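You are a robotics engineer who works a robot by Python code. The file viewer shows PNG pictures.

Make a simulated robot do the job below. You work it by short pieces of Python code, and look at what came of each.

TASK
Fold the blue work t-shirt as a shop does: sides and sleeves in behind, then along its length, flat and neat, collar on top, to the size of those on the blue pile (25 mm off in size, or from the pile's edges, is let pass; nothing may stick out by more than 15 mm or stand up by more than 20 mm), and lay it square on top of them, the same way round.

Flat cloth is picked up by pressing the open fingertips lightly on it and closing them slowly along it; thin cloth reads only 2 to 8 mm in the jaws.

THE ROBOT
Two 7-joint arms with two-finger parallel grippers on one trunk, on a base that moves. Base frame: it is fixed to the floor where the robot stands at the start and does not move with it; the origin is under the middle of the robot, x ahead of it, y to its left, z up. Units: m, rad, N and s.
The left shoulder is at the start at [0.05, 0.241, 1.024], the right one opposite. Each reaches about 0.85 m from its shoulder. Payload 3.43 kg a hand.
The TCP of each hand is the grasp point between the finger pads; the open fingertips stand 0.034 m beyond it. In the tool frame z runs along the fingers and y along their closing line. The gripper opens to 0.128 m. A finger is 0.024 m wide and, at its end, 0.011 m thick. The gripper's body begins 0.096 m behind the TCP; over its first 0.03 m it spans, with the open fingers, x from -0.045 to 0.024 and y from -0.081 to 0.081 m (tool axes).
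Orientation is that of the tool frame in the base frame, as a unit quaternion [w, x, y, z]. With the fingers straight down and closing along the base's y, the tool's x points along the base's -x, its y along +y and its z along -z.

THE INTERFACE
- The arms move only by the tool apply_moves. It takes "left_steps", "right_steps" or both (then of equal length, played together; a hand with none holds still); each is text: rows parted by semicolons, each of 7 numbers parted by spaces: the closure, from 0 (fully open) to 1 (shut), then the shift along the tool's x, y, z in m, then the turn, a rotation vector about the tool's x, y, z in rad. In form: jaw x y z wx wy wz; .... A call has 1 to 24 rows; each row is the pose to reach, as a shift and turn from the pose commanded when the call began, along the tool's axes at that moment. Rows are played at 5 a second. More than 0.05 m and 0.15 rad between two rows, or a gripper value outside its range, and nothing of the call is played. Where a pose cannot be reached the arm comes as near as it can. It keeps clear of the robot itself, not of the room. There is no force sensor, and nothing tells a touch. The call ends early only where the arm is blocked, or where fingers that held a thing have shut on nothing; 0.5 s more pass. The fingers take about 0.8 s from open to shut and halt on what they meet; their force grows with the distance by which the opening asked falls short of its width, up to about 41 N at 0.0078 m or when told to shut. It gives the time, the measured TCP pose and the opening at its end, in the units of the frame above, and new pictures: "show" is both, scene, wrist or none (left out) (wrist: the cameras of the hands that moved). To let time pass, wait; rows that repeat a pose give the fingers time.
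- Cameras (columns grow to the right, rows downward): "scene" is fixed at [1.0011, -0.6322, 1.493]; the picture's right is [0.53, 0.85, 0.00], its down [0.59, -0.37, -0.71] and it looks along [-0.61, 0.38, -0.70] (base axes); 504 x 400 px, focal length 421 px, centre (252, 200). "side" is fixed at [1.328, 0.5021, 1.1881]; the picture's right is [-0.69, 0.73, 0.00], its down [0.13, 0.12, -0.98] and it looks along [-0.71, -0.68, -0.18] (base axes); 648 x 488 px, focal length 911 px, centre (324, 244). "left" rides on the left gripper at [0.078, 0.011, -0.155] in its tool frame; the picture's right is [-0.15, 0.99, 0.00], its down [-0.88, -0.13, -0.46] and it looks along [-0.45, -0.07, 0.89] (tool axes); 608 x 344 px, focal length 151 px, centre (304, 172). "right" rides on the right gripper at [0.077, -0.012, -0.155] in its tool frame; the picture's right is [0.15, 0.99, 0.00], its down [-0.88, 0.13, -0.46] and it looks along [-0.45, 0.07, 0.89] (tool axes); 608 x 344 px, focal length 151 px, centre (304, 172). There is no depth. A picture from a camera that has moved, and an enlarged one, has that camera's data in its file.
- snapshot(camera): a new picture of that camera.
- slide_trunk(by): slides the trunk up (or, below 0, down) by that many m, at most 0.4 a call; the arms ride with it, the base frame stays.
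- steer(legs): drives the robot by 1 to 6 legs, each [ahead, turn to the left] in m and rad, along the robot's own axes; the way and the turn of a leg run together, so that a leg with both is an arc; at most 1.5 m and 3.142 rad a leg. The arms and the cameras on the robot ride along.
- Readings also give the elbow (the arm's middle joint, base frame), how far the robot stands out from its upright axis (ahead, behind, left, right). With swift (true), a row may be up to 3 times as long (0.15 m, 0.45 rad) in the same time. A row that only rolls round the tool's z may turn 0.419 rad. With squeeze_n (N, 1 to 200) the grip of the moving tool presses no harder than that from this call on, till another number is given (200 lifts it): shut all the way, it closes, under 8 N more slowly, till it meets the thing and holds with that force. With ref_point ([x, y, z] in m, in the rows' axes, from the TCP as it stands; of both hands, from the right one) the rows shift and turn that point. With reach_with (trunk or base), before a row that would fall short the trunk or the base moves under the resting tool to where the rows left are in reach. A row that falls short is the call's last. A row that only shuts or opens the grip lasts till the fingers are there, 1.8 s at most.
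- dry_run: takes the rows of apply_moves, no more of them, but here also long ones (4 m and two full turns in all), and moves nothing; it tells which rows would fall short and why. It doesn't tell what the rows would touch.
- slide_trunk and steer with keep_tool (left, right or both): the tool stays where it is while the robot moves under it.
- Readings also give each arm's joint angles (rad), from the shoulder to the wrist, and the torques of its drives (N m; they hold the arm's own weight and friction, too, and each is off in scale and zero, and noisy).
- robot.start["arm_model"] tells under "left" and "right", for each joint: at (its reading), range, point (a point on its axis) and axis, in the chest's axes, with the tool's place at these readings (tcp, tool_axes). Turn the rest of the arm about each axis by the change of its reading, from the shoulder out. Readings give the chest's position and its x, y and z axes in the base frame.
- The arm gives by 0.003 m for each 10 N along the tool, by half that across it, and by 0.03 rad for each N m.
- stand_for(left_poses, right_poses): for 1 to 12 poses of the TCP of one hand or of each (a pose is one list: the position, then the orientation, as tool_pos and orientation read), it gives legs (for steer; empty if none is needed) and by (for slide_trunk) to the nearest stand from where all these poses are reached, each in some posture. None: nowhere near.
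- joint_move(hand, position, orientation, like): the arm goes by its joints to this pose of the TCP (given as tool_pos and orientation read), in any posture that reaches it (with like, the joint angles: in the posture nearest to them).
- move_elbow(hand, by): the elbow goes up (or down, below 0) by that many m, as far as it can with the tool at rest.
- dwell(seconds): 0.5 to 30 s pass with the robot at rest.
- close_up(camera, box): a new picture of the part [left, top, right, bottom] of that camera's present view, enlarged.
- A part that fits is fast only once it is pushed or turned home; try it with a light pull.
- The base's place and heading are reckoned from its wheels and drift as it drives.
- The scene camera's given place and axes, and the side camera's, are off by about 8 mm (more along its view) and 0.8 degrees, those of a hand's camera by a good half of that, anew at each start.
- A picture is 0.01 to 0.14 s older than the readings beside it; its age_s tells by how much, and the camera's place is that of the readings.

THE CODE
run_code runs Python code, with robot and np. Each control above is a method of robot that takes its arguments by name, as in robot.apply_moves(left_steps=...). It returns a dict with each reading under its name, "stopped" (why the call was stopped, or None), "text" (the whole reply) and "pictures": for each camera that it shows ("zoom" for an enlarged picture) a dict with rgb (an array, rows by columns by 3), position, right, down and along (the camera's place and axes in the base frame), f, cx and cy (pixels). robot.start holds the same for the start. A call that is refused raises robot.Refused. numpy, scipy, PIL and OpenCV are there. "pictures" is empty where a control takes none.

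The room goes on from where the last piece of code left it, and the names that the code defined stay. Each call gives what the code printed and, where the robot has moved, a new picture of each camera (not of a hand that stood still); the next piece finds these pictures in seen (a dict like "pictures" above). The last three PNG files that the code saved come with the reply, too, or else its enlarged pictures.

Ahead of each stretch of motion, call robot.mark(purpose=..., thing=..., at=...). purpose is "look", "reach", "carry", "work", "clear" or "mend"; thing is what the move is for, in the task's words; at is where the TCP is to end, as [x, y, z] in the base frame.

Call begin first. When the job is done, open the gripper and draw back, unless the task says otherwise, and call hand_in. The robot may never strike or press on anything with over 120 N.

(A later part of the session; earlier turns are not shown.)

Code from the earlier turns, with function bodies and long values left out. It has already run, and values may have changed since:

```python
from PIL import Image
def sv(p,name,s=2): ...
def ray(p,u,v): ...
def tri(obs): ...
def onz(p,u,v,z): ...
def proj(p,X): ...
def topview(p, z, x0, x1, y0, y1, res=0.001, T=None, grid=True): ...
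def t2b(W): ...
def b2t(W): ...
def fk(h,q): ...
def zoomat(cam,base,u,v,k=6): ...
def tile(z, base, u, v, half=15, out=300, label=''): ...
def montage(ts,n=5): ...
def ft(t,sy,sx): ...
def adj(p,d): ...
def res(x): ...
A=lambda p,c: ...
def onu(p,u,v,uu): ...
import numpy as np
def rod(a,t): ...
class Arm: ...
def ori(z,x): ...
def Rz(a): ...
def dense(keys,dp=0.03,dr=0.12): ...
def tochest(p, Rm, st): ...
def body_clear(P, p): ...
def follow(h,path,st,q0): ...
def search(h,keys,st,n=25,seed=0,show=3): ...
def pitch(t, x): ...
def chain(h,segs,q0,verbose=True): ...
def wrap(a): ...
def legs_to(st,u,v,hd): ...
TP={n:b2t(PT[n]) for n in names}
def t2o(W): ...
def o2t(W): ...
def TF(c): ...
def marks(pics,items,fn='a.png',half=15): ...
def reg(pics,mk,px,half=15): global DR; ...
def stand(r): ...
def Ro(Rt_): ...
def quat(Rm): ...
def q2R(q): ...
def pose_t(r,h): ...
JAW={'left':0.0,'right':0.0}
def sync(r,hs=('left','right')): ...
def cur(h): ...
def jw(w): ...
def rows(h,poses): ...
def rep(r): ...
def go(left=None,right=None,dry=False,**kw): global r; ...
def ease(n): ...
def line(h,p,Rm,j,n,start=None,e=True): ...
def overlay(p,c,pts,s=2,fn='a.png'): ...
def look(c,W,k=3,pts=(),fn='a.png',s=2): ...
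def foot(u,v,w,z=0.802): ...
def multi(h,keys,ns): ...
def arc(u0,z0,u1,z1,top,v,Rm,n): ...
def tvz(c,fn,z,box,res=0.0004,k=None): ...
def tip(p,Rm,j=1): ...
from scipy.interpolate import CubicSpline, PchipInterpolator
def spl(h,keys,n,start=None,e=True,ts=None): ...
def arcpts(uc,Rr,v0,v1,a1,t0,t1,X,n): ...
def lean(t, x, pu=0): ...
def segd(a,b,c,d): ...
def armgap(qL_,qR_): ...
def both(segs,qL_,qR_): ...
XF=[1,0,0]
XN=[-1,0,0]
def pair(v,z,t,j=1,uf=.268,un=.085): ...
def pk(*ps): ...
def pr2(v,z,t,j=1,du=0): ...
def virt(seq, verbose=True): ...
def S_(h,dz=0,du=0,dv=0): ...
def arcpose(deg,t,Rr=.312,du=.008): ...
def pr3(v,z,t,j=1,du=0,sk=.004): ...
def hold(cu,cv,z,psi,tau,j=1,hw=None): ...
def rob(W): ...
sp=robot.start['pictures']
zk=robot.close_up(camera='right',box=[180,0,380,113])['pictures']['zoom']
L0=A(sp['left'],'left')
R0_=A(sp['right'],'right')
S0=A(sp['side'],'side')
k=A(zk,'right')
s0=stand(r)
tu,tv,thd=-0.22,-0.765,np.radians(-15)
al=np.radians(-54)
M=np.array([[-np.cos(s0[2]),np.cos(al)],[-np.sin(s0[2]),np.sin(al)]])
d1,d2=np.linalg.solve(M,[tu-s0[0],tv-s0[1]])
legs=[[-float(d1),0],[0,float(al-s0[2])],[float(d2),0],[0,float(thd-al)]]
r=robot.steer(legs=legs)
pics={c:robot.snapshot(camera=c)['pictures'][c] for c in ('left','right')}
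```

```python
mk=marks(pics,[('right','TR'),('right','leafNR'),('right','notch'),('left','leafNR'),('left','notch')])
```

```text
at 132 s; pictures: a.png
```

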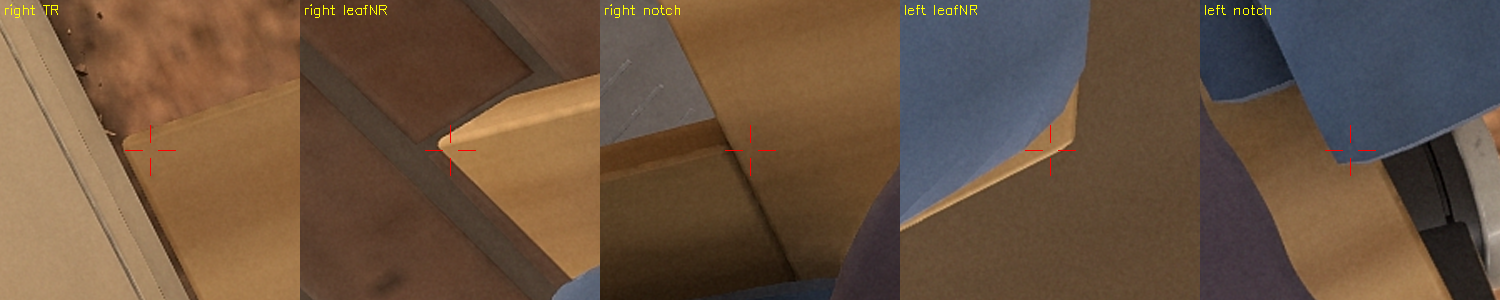

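```python
reg(pics,mk,[(120,141),(435,144),(730,143),(1075,141),None]);print(np.round(stand(r),4))
zr=tvz('right','a.png',0.7985,(-0.03,0.36,-0.93,-0.33),res=0.0005)
zl2=tvz('left','b.png',0.835,(0.16,0.46,-1.23,-0.83),res=0.0005)
zr2=tvz('right','c.png',0.813,(0.0,0.36,-0.80,-0.55),res=0.0004)
```

```text
drift [-0.0065 -0.0123 -0.0108] res [-0.1 -0.  -0.1  0.5  0.1  0.1  0.   0.3]
[-0.2204 -0.7596 -0.2684  1.0971]
at 132 s; pictures: a.png, b.png, c.png
```

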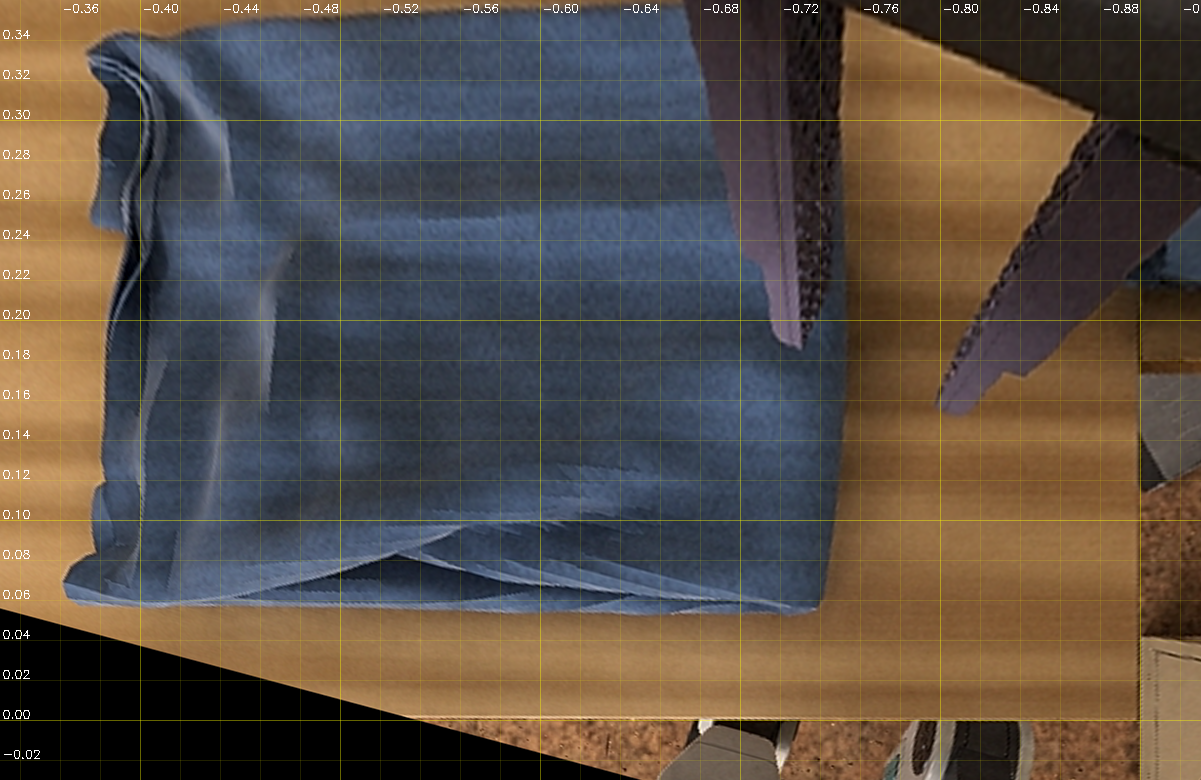

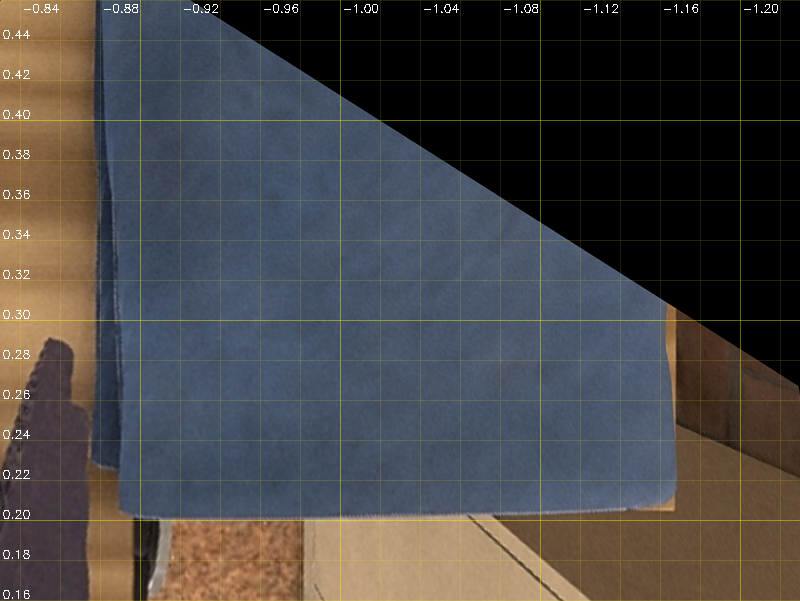

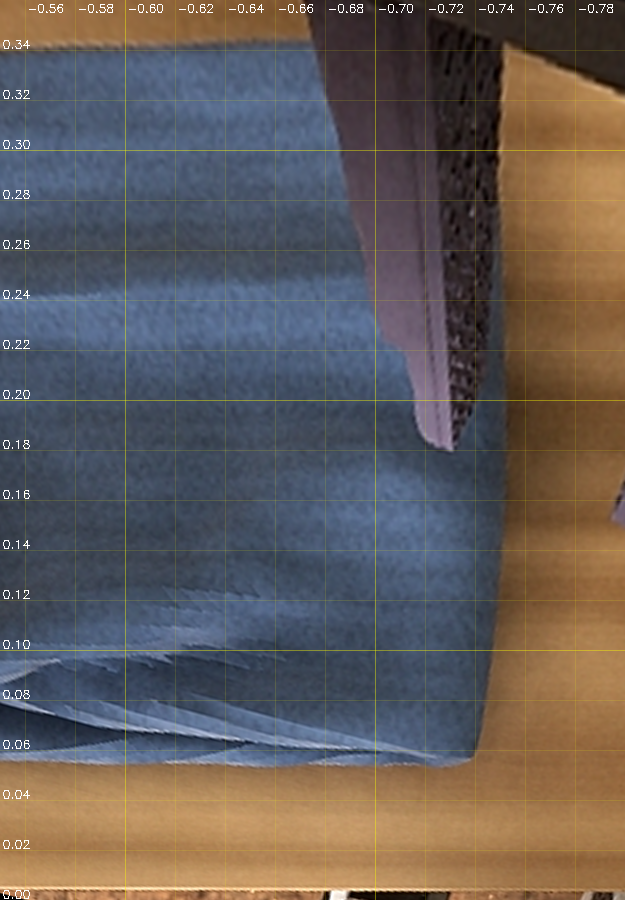

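```python
HW=0.105;UC=0.193
def pinch(w,lam=-10,zin=0.809,dz=0,j=None):
    # inner finger's inner edge fixed 30 mm inside the apex
    out=[];c,s=np.cos(np.radians(lam)),np.sin(np.radians(-lam))
    for u,va,x in ((UC+HW,-0.748,XF),(UC-HW,-0.746,XN)):
        out.append(tip([u,va+0.030-w/2*c,zin+dz-w/2*s],lean(lam,x),jw(w) if j is None else j))
    return out
j0=JAW['left'];print(JAW,jw(0.046))
kl,kr=pk(pinch(0.046,dz=0.055,j=j0),pinch(0.046,dz=0.02,j=j0),pinch(0.046,j=j0))
apL=spl('left',kl,12,ts=[0,.5,.75,1]);apR=spl('right',kr,12,ts=[0,.5,.75,1])
go(apL,apR,dry=True)
s1=stand(r);s2=(s1[0],s1[1],s1[2],1.222);hd=s1[2]
s3=(s1[0]-0.13*np.cos(hd),s1[1]-0.13*np.sin(hd),hd,1.222)
seq=[(s1,*pinch(0.046)),(s1,*pinch(0.013))]+[(s2,*hold(*k)) for k in [(0.193,-0.723,0.935,0,-10),(0.20,-0.73,1.03,5,0),(0.22,-0.76,1.12,20,12),(0.27,-0.80,1.20,55,30),(0.40,-0.93,1.21,88,45),(0.565,-1.018,1.20,92,58),(0.56,-1.018,1.16,92,58),(0.43,-1.022,1.07,92,56)]]+[(s3,*hold(*k)) for k in [(0.43,-1.022,1.07,92,56),(0.36,-1.025,1.0,92,56),(0.29,-1.027,0.93,92,60),(0.225,-1.028,0.857,92,68),(0.17,-1.03,0.86,92,68),(0.15,-1.03,0.95,92,50)]]
virt(seq)
```

```text
{'left': 0.640625, 'right': 0.640625} 0.640625
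every row is in reach
every row is in reach
at 132 s; pictures: scene, side
```

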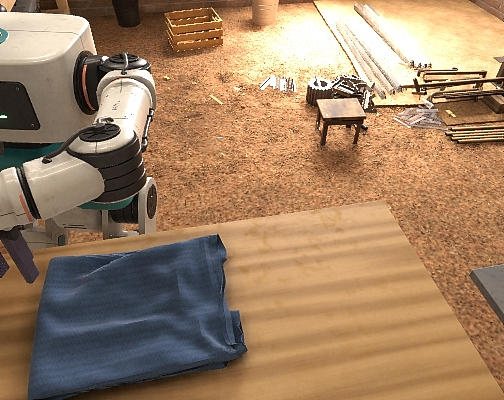

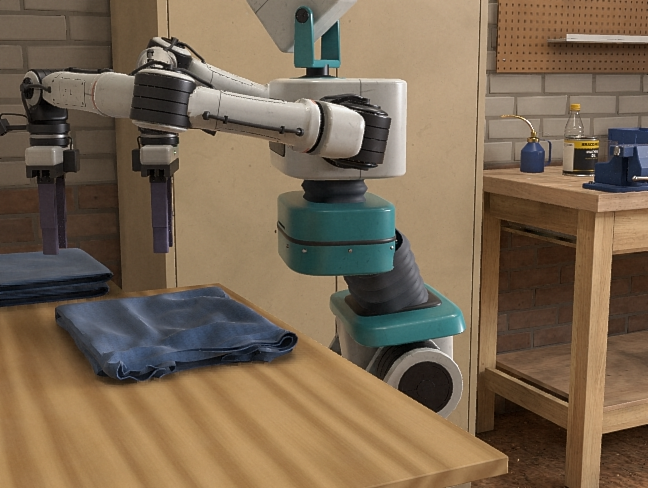

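```python
robot.mark(purpose='reach',thing='blue work t-shirt, fold end',at=[float(x) for x in t2o(apL[-1][0])])
go(apL,apR)
zA=look('left',np.array([UC+HW,-0.735,0.81]),k=4,fn='a.png');zB=look('right',np.array([UC-HW,-0.735,0.81]),k=4,fn='b.png')
zC=robot.close_up(camera='side',box=[30,250,310,400])['pictures']['zoom'];sv(zC,'c.png',2)
```

```text
stopped: None t 134.9 stand [-0.221 -0.76  -0.268  1.098]
  left [ 0.298  -0.7466  0.8403] off [ 0.0248 -0.0878  1.8104] ang 0.003 w 0.0463 q [ 1.66  0.44 -1.79  1.48  1.63 -1.57 -1.84] tq [13.85, -1.02, 3.77, -2.62, -0.13, 0.07, 0.1]
  right [ 0.0876 -0.7447  0.8394] off [-0.4031 -0.1788  0.9104] ang 0.004 w 0.0456 q [ 1.77  0.02 -1.82  1.88  1.7  -1.1   1.55] tq [10.95, 0.45, 5.46, -0.82, -0.07, 0.16, 0.03]
at 135 s; pictures: scene, right, left, side, a.png, b.png, c.png
```

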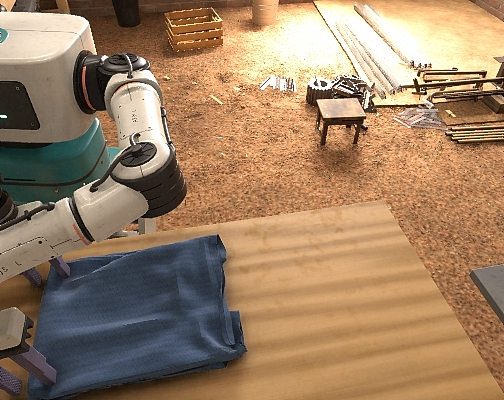

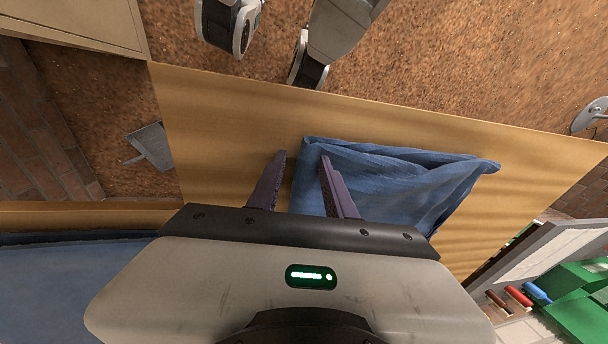

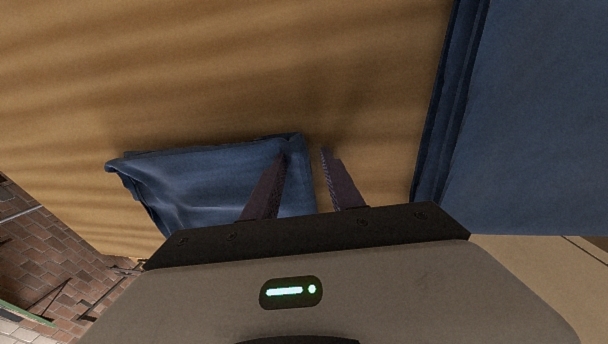

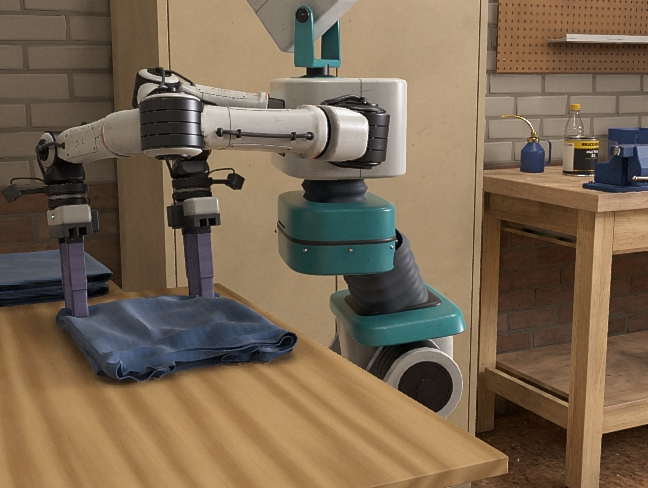

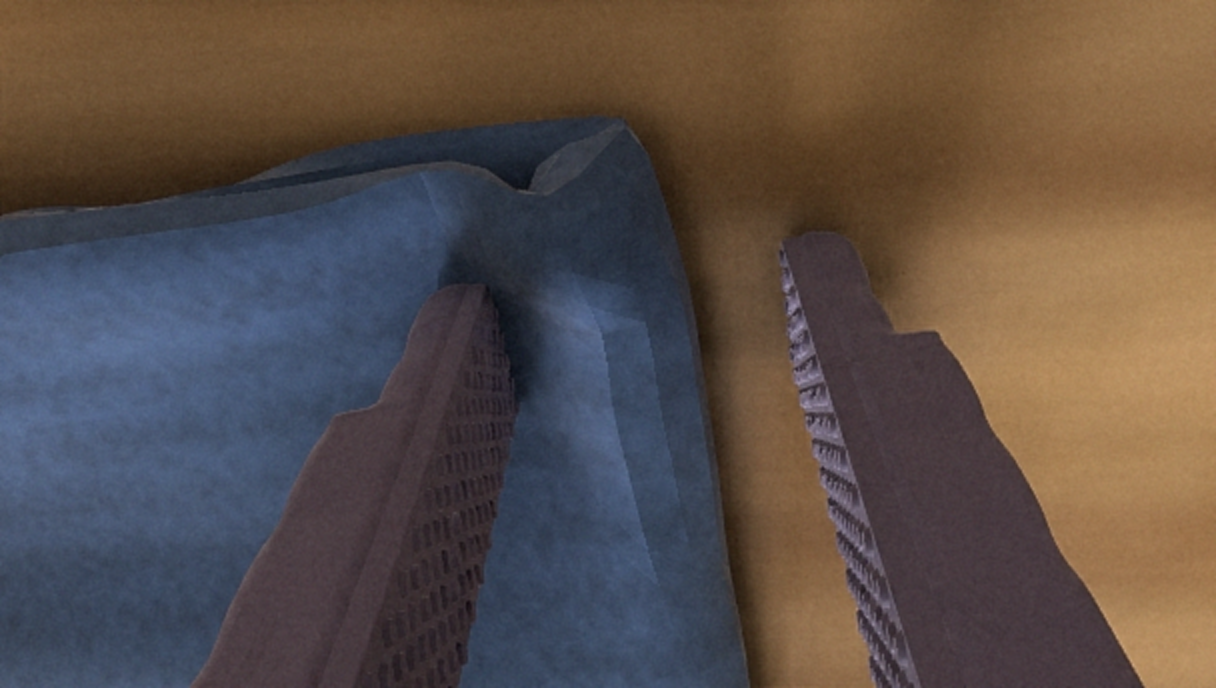

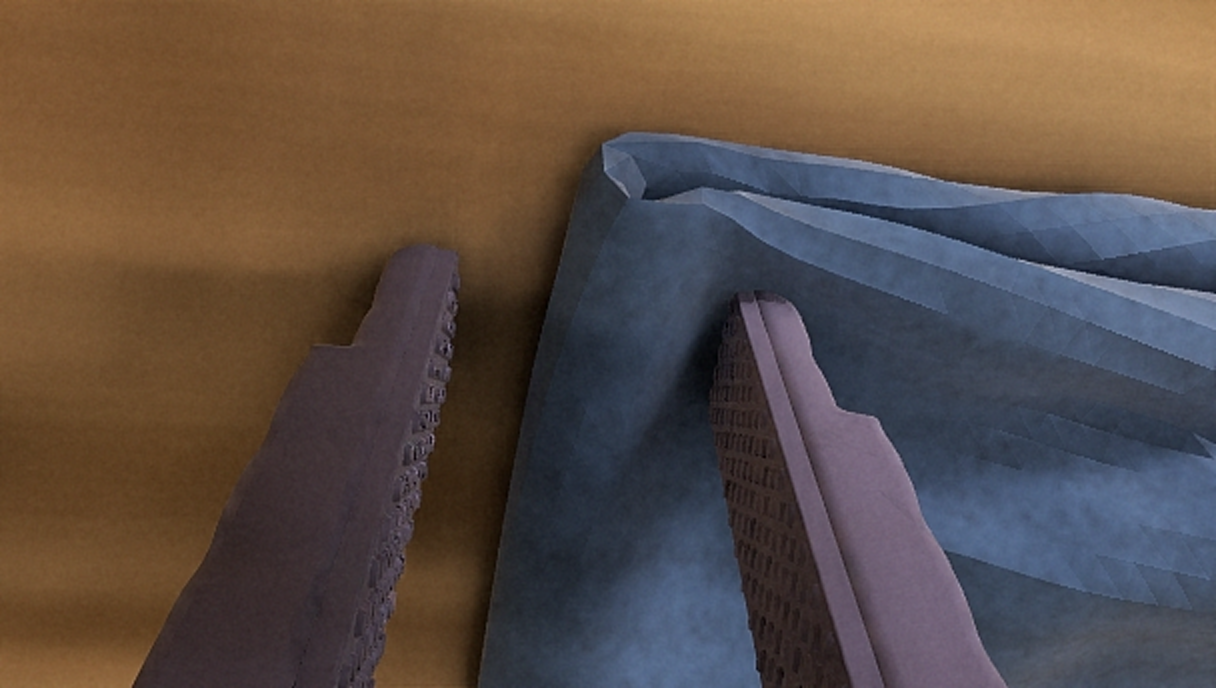

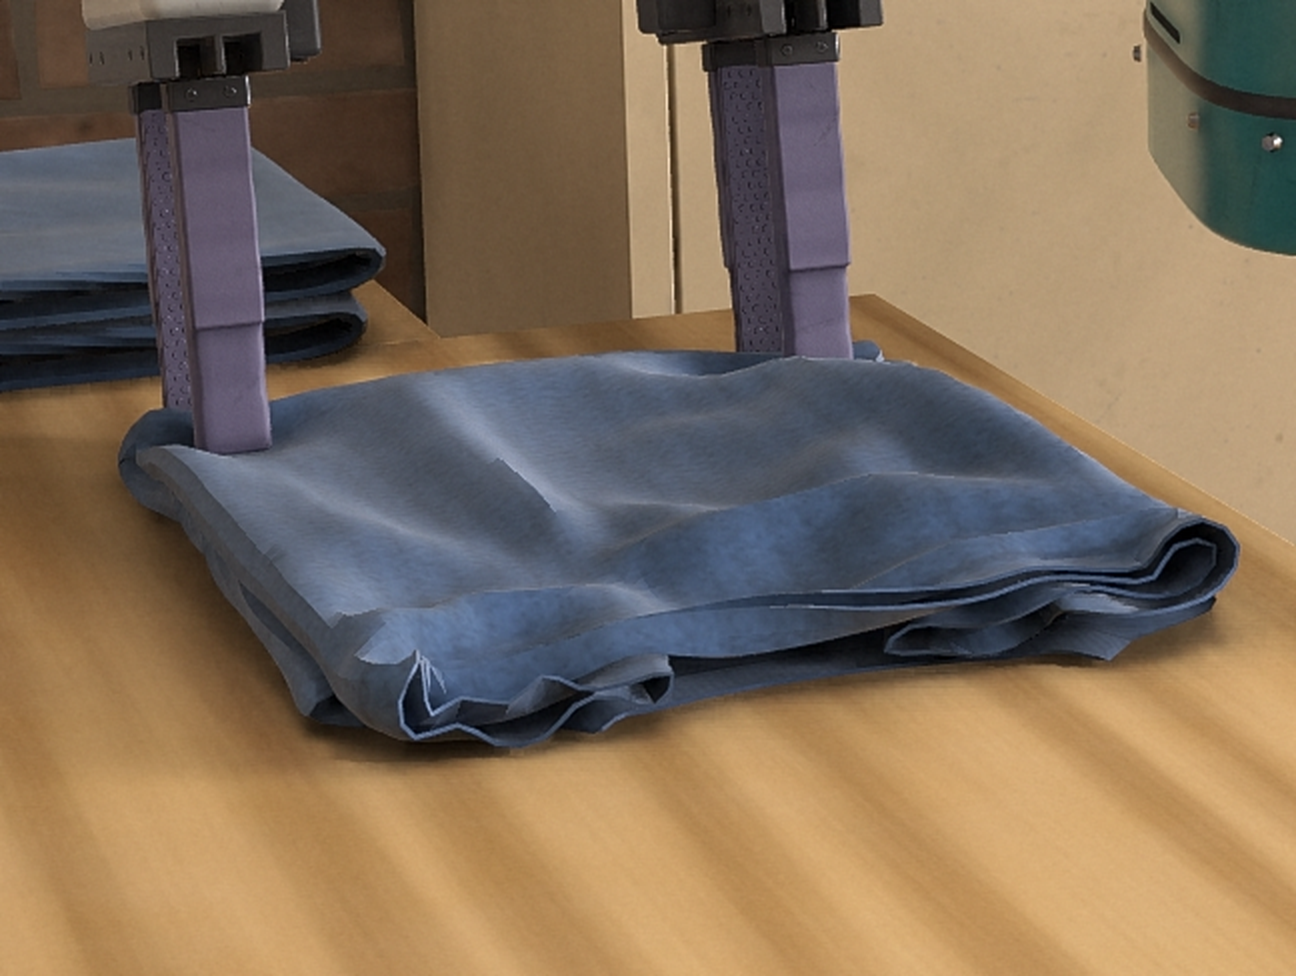

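```python
ws=np.linspace(0.046,0.012,10)[1:]
ps=[pinch(w,lam=-10+5*max(0,(0.034-w)/0.022),zin=0.8095+0.001*i/8) for i,w in enumerate(ws)]
ps+=[pinch(0.012,lam=-5,zin=0.811,j=1)]*3
kl,kr=pk(*ps)
robot.mark(purpose='reach',thing='blue work t-shirt, pinch of the fold',at=[float(x) for x in t2o(kl[-1][0])])
go(kl,kr)
zA=look('left',np.array([UC+HW,-0.725,0.815]),k=4,fn='a.png');zB=look('right',np.array([UC-HW,-0.725,0.815]),k=4,fn='b.png')
zC=robot.close_up(camera='side',box=[30,250,310,400])['pictures']['zoom'];sv(zC,'c.png',2)
```

```text
stopped: None t 142.7 stand [-0.221 -0.76  -0.268  1.098]
  left [ 0.2973 -0.7268  0.8474] off [-0.6775  0.1451  3.0523] ang 0.002 w 0.0076 q [ 1.67  0.56 -1.76  1.59  1.63 -1.52 -1.86] tq [12.7, -0.9, 3.84, -2.39, -0.25, 0.58, 0.07]
  right [ 0.0873 -0.7242  0.8463] off [-0.7224  0.7348  1.9523] ang 0.004 w 0.0062 q [ 1.8  -0.11 -1.8   1.78  1.75 -1.19  1.57] tq [10.6, 1.47, 4.86, -0.35, 0.07, -0.22, -0.02]
at 143 s; pictures: scene, right, left, side, a.png, b.png, c.png
```

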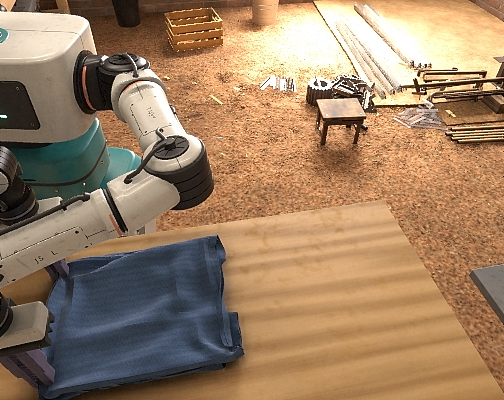

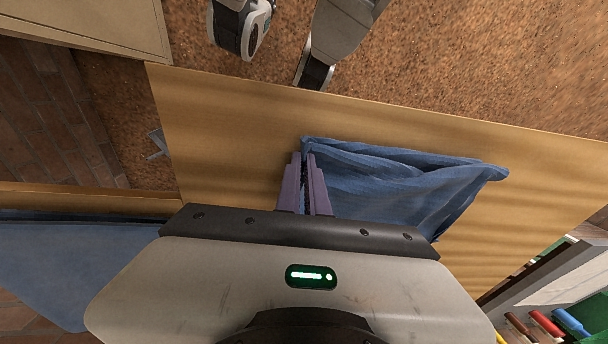

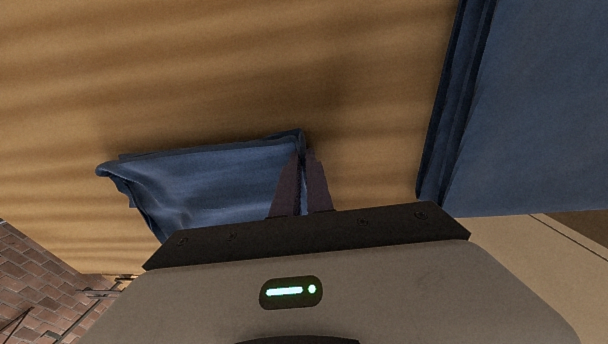

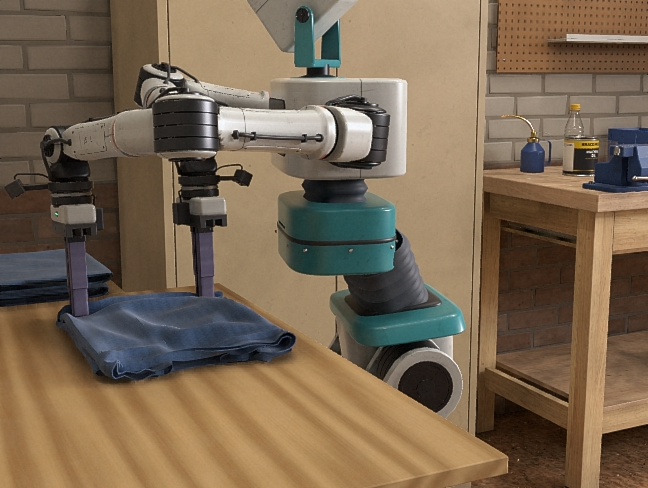

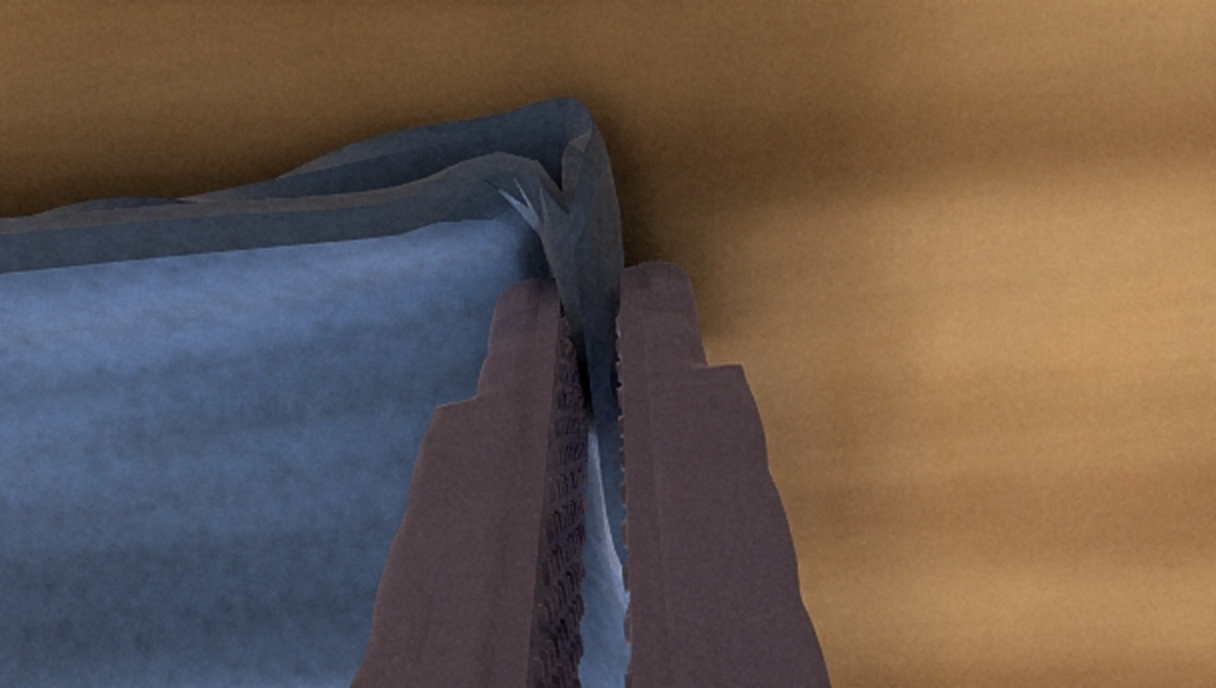

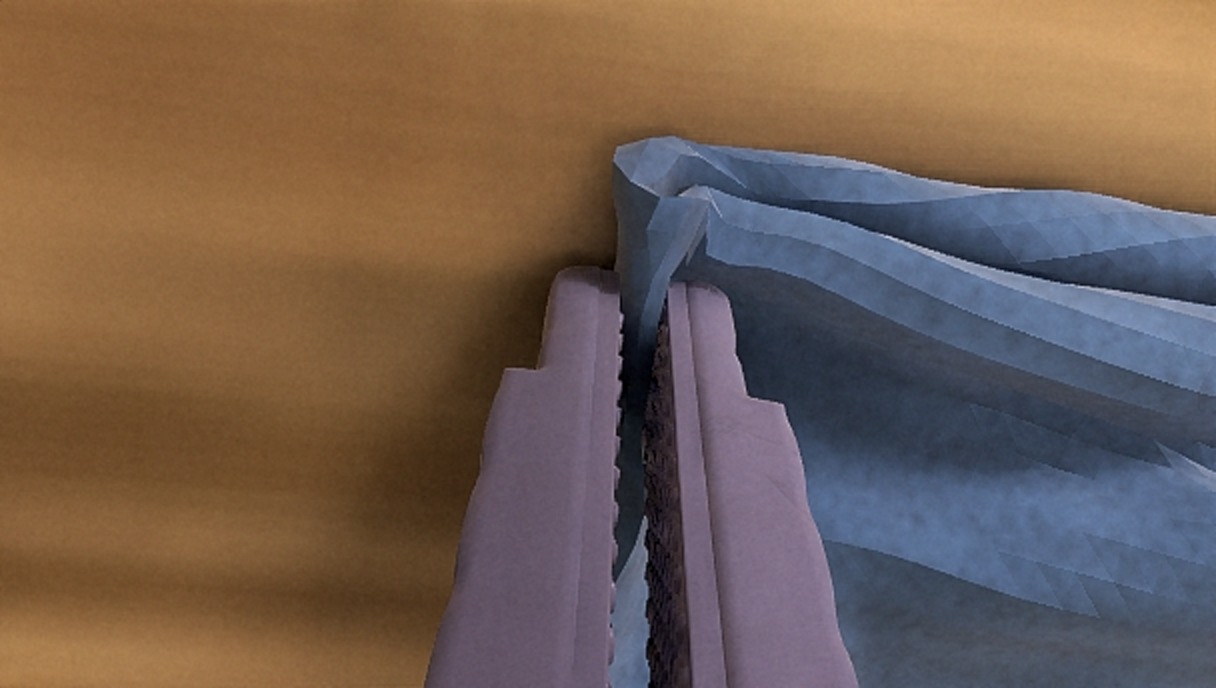

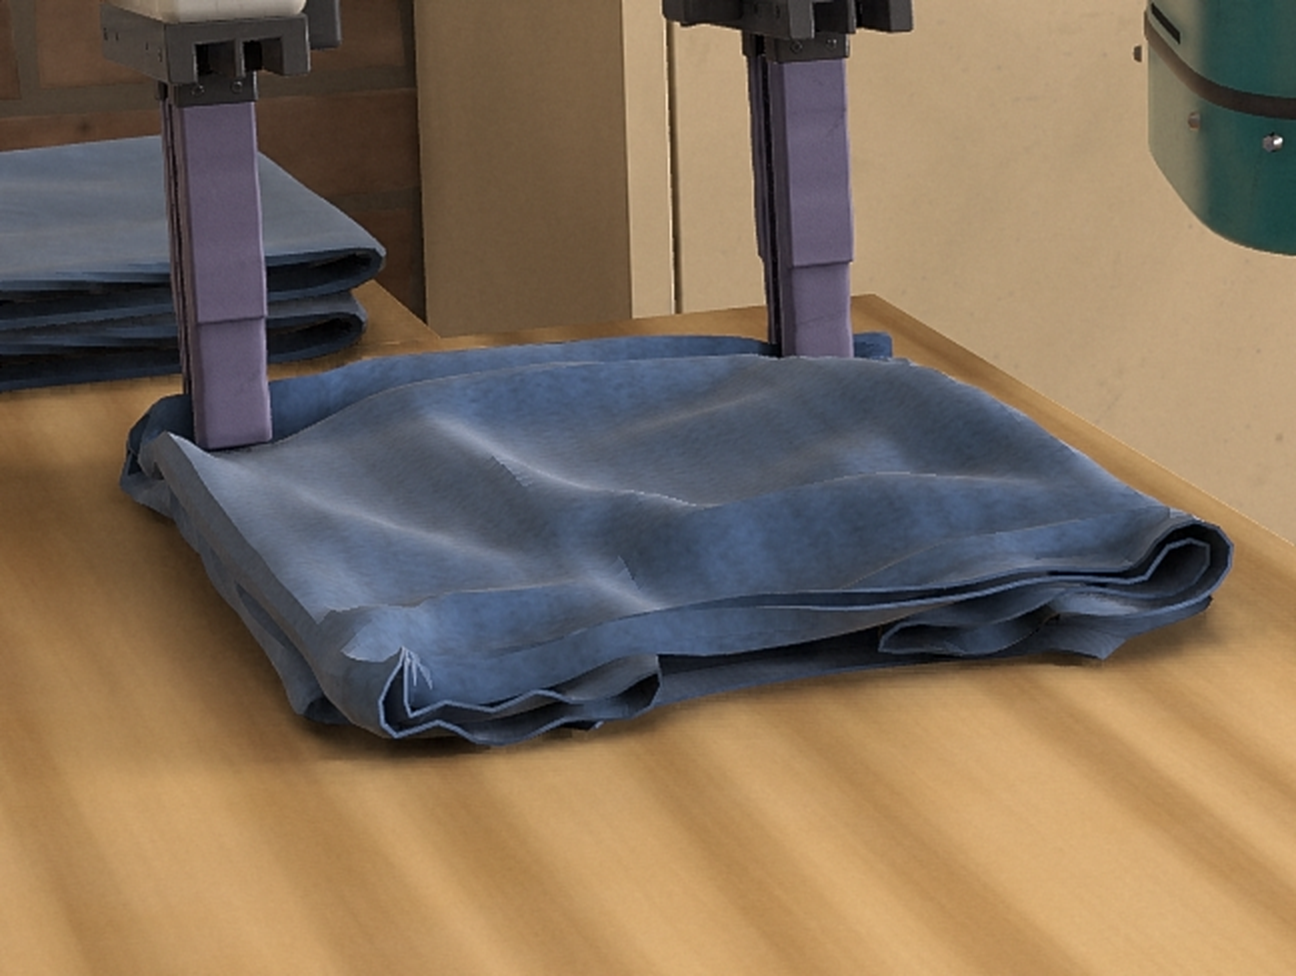

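```python
s1=stand(r);s2=(s1[0],s1[1],s1[2],1.222)
for KK in [[(0.193,-0.723,0.935,0,-5),(0.20,-0.73,1.03,2,-3),(0.21,-0.75,1.11,8,5),(0.225,-0.77,1.165,22,15),(0.25,-0.79,1.20,40,25)],
           [(0.193,-0.723,0.935,0,-5),(0.20,-0.73,1.03,4,-3),(0.21,-0.75,1.11,14,5),(0.225,-0.77,1.165,30,15),(0.25,-0.79,1.20,48,24)]]:
    print(virt([(s1,*pinch(0.012,lam=-5,zin=0.811,j=1))]+[(s2,*hold(*k)) for k in KK+[(0.40,-0.93,1.21,88,45),(0.565,-1.018,1.20,92,58)]],verbose=False)[:500])
```

```text
every row is in reach
every row is in reach
at 143 s; pictures: scene, side
```

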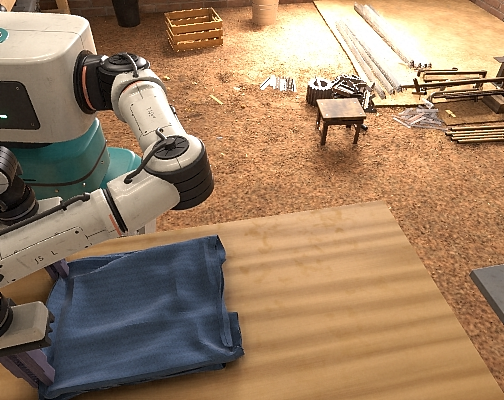

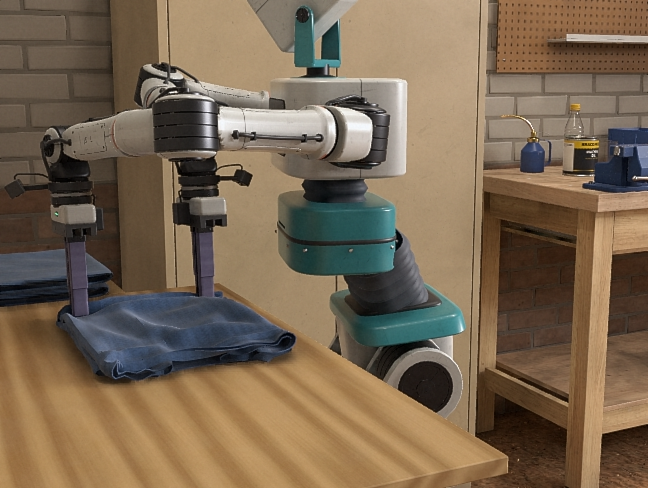

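```python
robot.mark(purpose='carry',thing='blue work t-shirt',at=[float(x) for x in t2o([0.298,-0.727,0.97])])
r=robot.slide_trunk(by=0.124);sync(r);rep(r)
zA=look('left',np.array([UC+HW,-0.725,0.935]),k=3,fn='a.png');zB=look('right',np.array([UC-HW,-0.725,0.935]),k=3,fn='b.png')
zC=robot.close_up(camera='side',box=[10,180,310,400])['pictures']['zoom'];sv(zC,'c.png',2)
```

```text
stopped: None t 144.7 stand [-0.22  -0.76  -0.268  1.221]
  left [ 0.2982 -0.727   0.9674] off [0. 0. 0.] ang 0.000 w 0.007 q [ 1.68  0.56 -1.78  1.59  1.64 -1.5  -1.86] tq [16.21, -0.26, 5.29, -2.05, 0.02, -0.15, 0.04]
  right [ 0.0886 -0.7249  0.9672] off [0. 0. 0.] ang 0.000 w 0.0062 q [ 1.81 -0.11 -1.81  1.78  1.76 -1.18  1.56] tq [11.86, 1.61, 6.15, -0.37, 0.19, -0.05, -0.03]
at 145 s; pictures: scene, right, left, side, a.png, b.png, c.png
```

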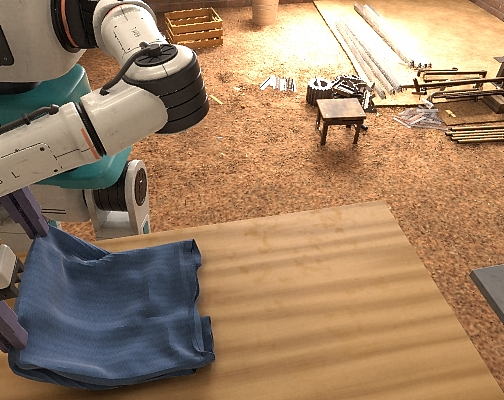

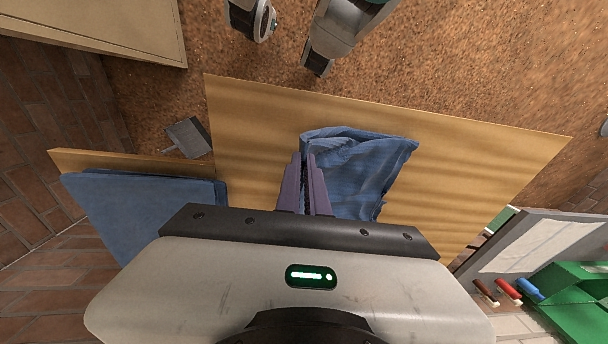

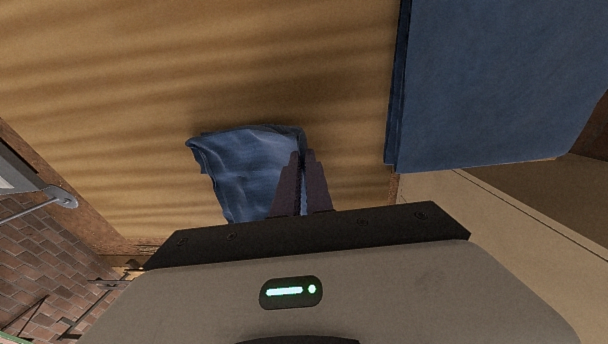

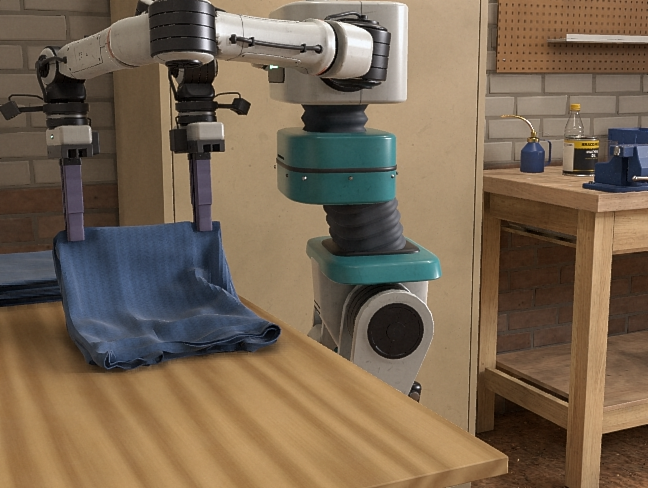

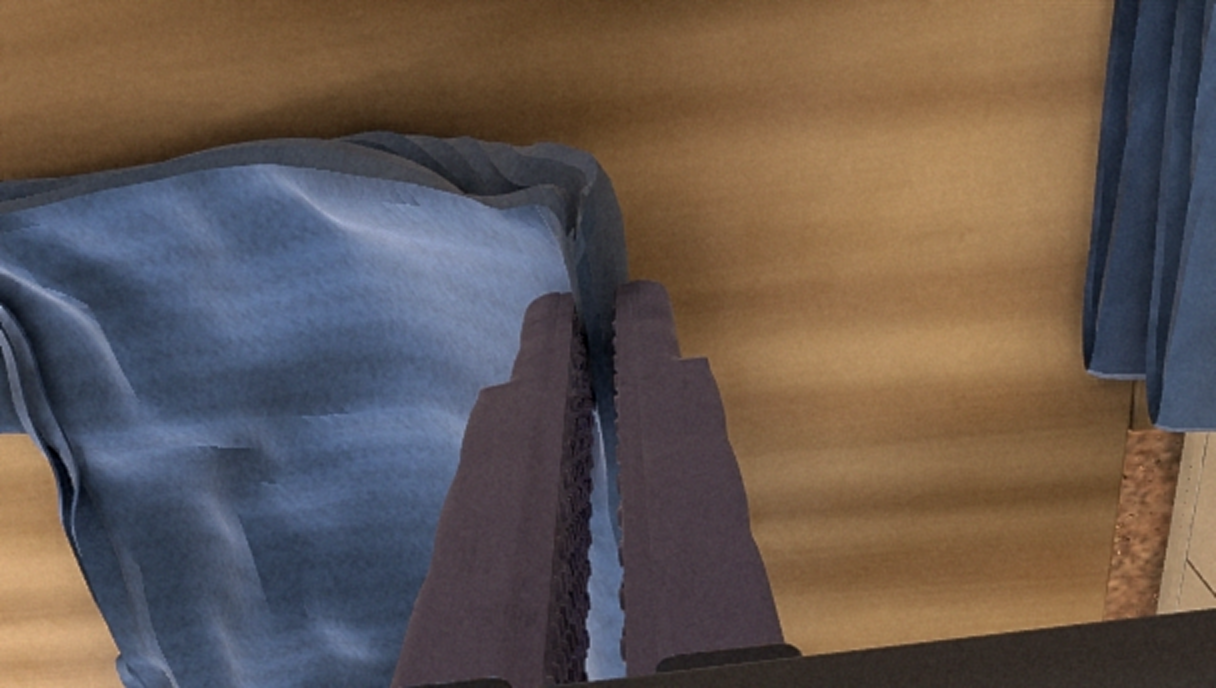

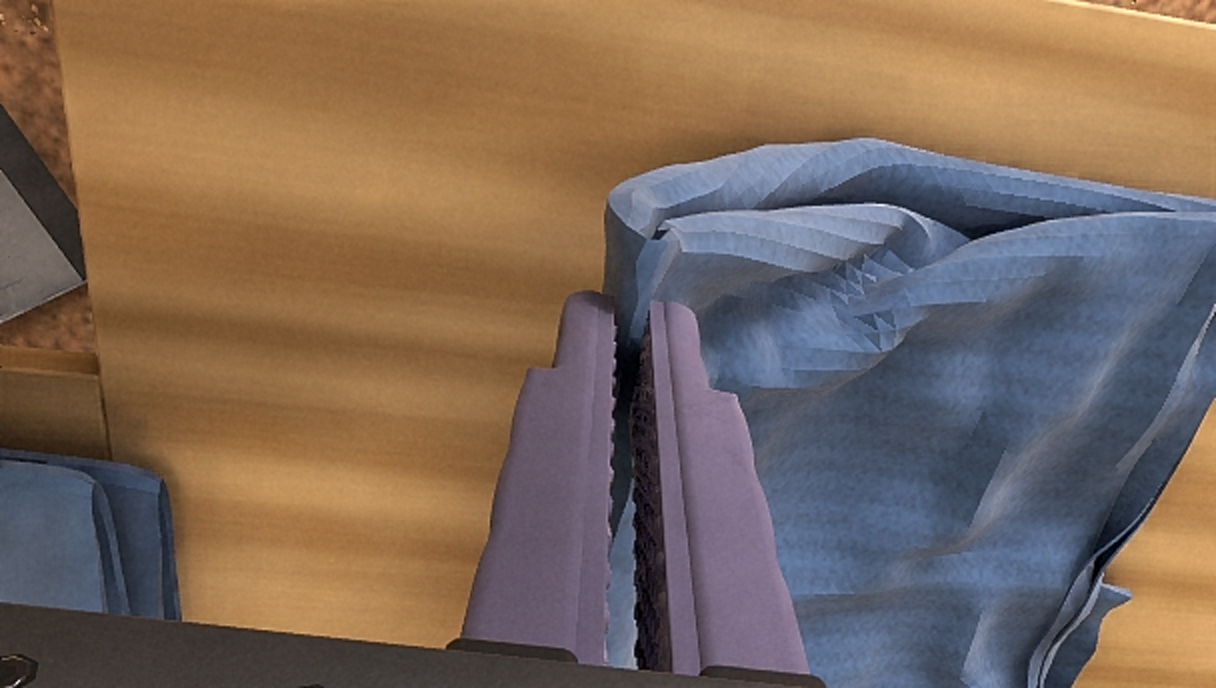

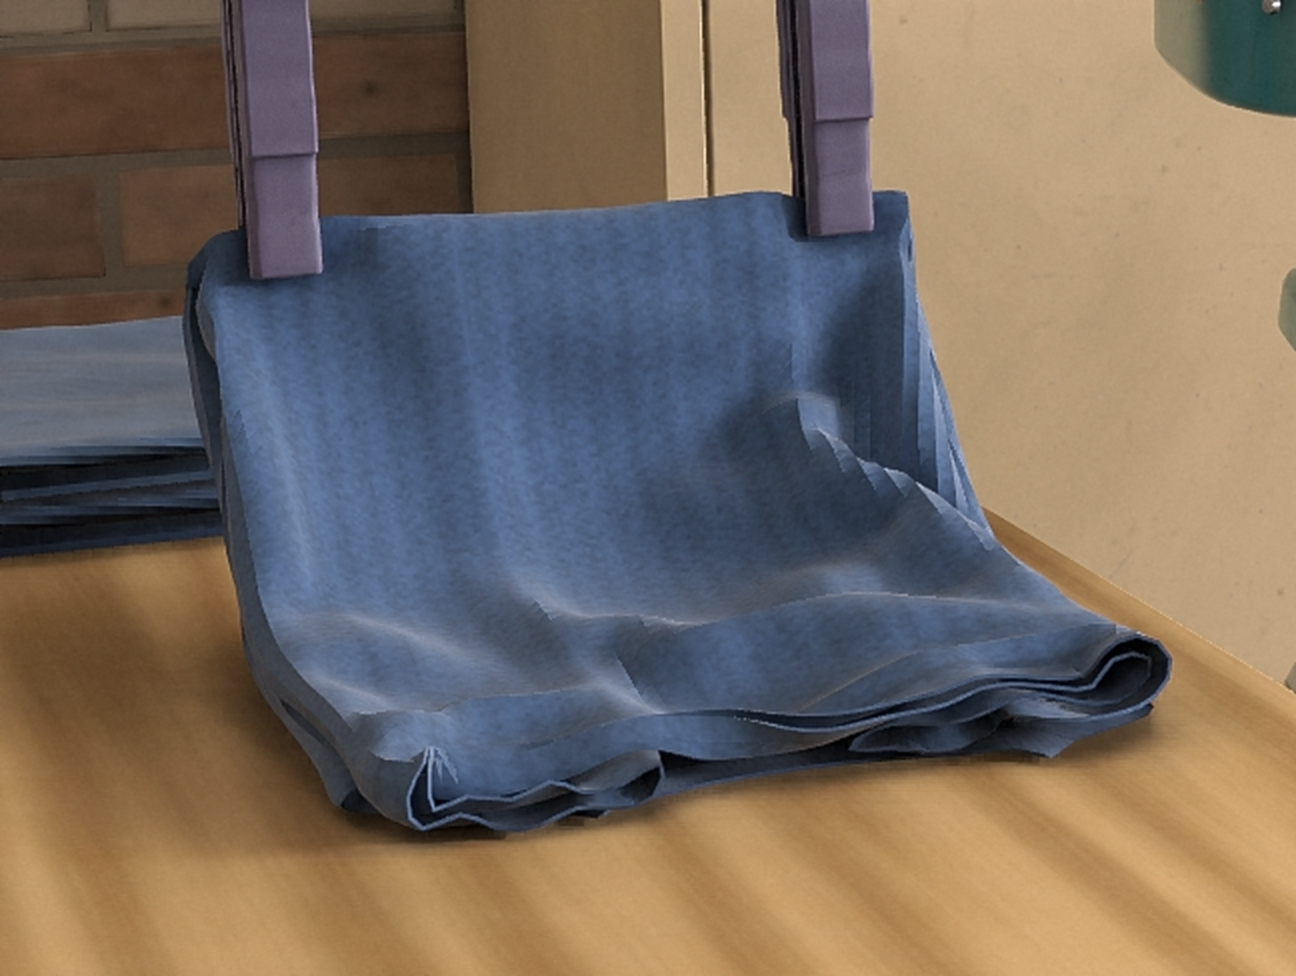

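```python
def holdpath(keys,n,ts=None,e=True,j=1,hw=None):
    K=np.array(keys,float)
    if ts is None:
        d=np.linalg.norm(np.diff(K[:,:3],axis=0),axis=1)+0.15*np.radians(np.linalg.norm(np.diff(K[:,3:],axis=0),axis=1));ts=np.r_[0,np.cumsum(d)]/d.sum()
    f=PchipInterpolator(ts,K);tt=ease(n) if e else np.arange(1,n+1)/n
    return pk(*[hold(*f(min(t,1)),j=j,hw=hw) for t in tt])
def holdnow():
    t=[cur(h)[0]+0.034*cur(h)[1][:,2] for h in('left','right')];c=(t[0]+t[1])/2;d=t[0]-t[1];psi=np.arctan2(d[1],d[0]);zz=Rz(-psi)@(cur('left')[1][:,2]+cur('right')[1][:,2])
    return (*c,np.degrees(psi),np.degrees(np.arctan2(-zz[1],-zz[2]))),np.linalg.norm(d)/2
k0,hw0=holdnow();print(k0,hw0)
kl,kr=holdpath([k0,(0.20,-0.73,1.03,2,-3),(0.21,-0.75,1.11,8,5),(0.225,-0.77,1.165,22,15),(0.245,-0.785,1.20,36,23)],17)
d=go(kl,kr,dry=True)
if 'every row' in d['text']:
    robot.mark(purpose='carry',thing='blue work t-shirt',at=[float(x) for x in t2o(kl[-1][0])])
    go(kl,kr)
    zC=robot.close_up(camera='side',box=[0,20,300,340])['pictures']['zoom'];sv(zC,'c.png',2)
    zD=robot.close_up(camera='scene',box=[0,130,200,400])['pictures']['zoom'];sv(zD,'b.png',2)
```

```text
(np.float64(0.19341816226523717), np.float64(-0.7230643076304174), np.float64(0.9334208716345721), np.float64(-0.5955829678915748), np.float64(-4.83160937176979)) 0.10480075957742303
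every row is in reach
stopped: None t 149.4 stand [-0.22  -0.76  -0.268  1.221]
  left [ 0.3217 -0.7135  1.2324] off [-0.4636 -0.9314  1.1028] ang 0.004 w 0.0069 q [ 2.06  0.8  -1.51  1.61  1.86 -1.57 -1.36] tq [13.46, -2.66, 5.13, -3.39, -0.23, 0.46, 0.04]
  right [ 0.152  -0.8365  1.2319] off [-0.2038 -0.5484  0.6028] ang 0.005 w 0.0052 q [ 2.36 -0.01 -1.64  1.51  2.03 -1.77  0.56] tq [9.92, 3.94, 4.11, -3.34, -0.47, -0.37, -0.06]
at 152 s; pictures: scene, right, left, side, c.png, b.png
```

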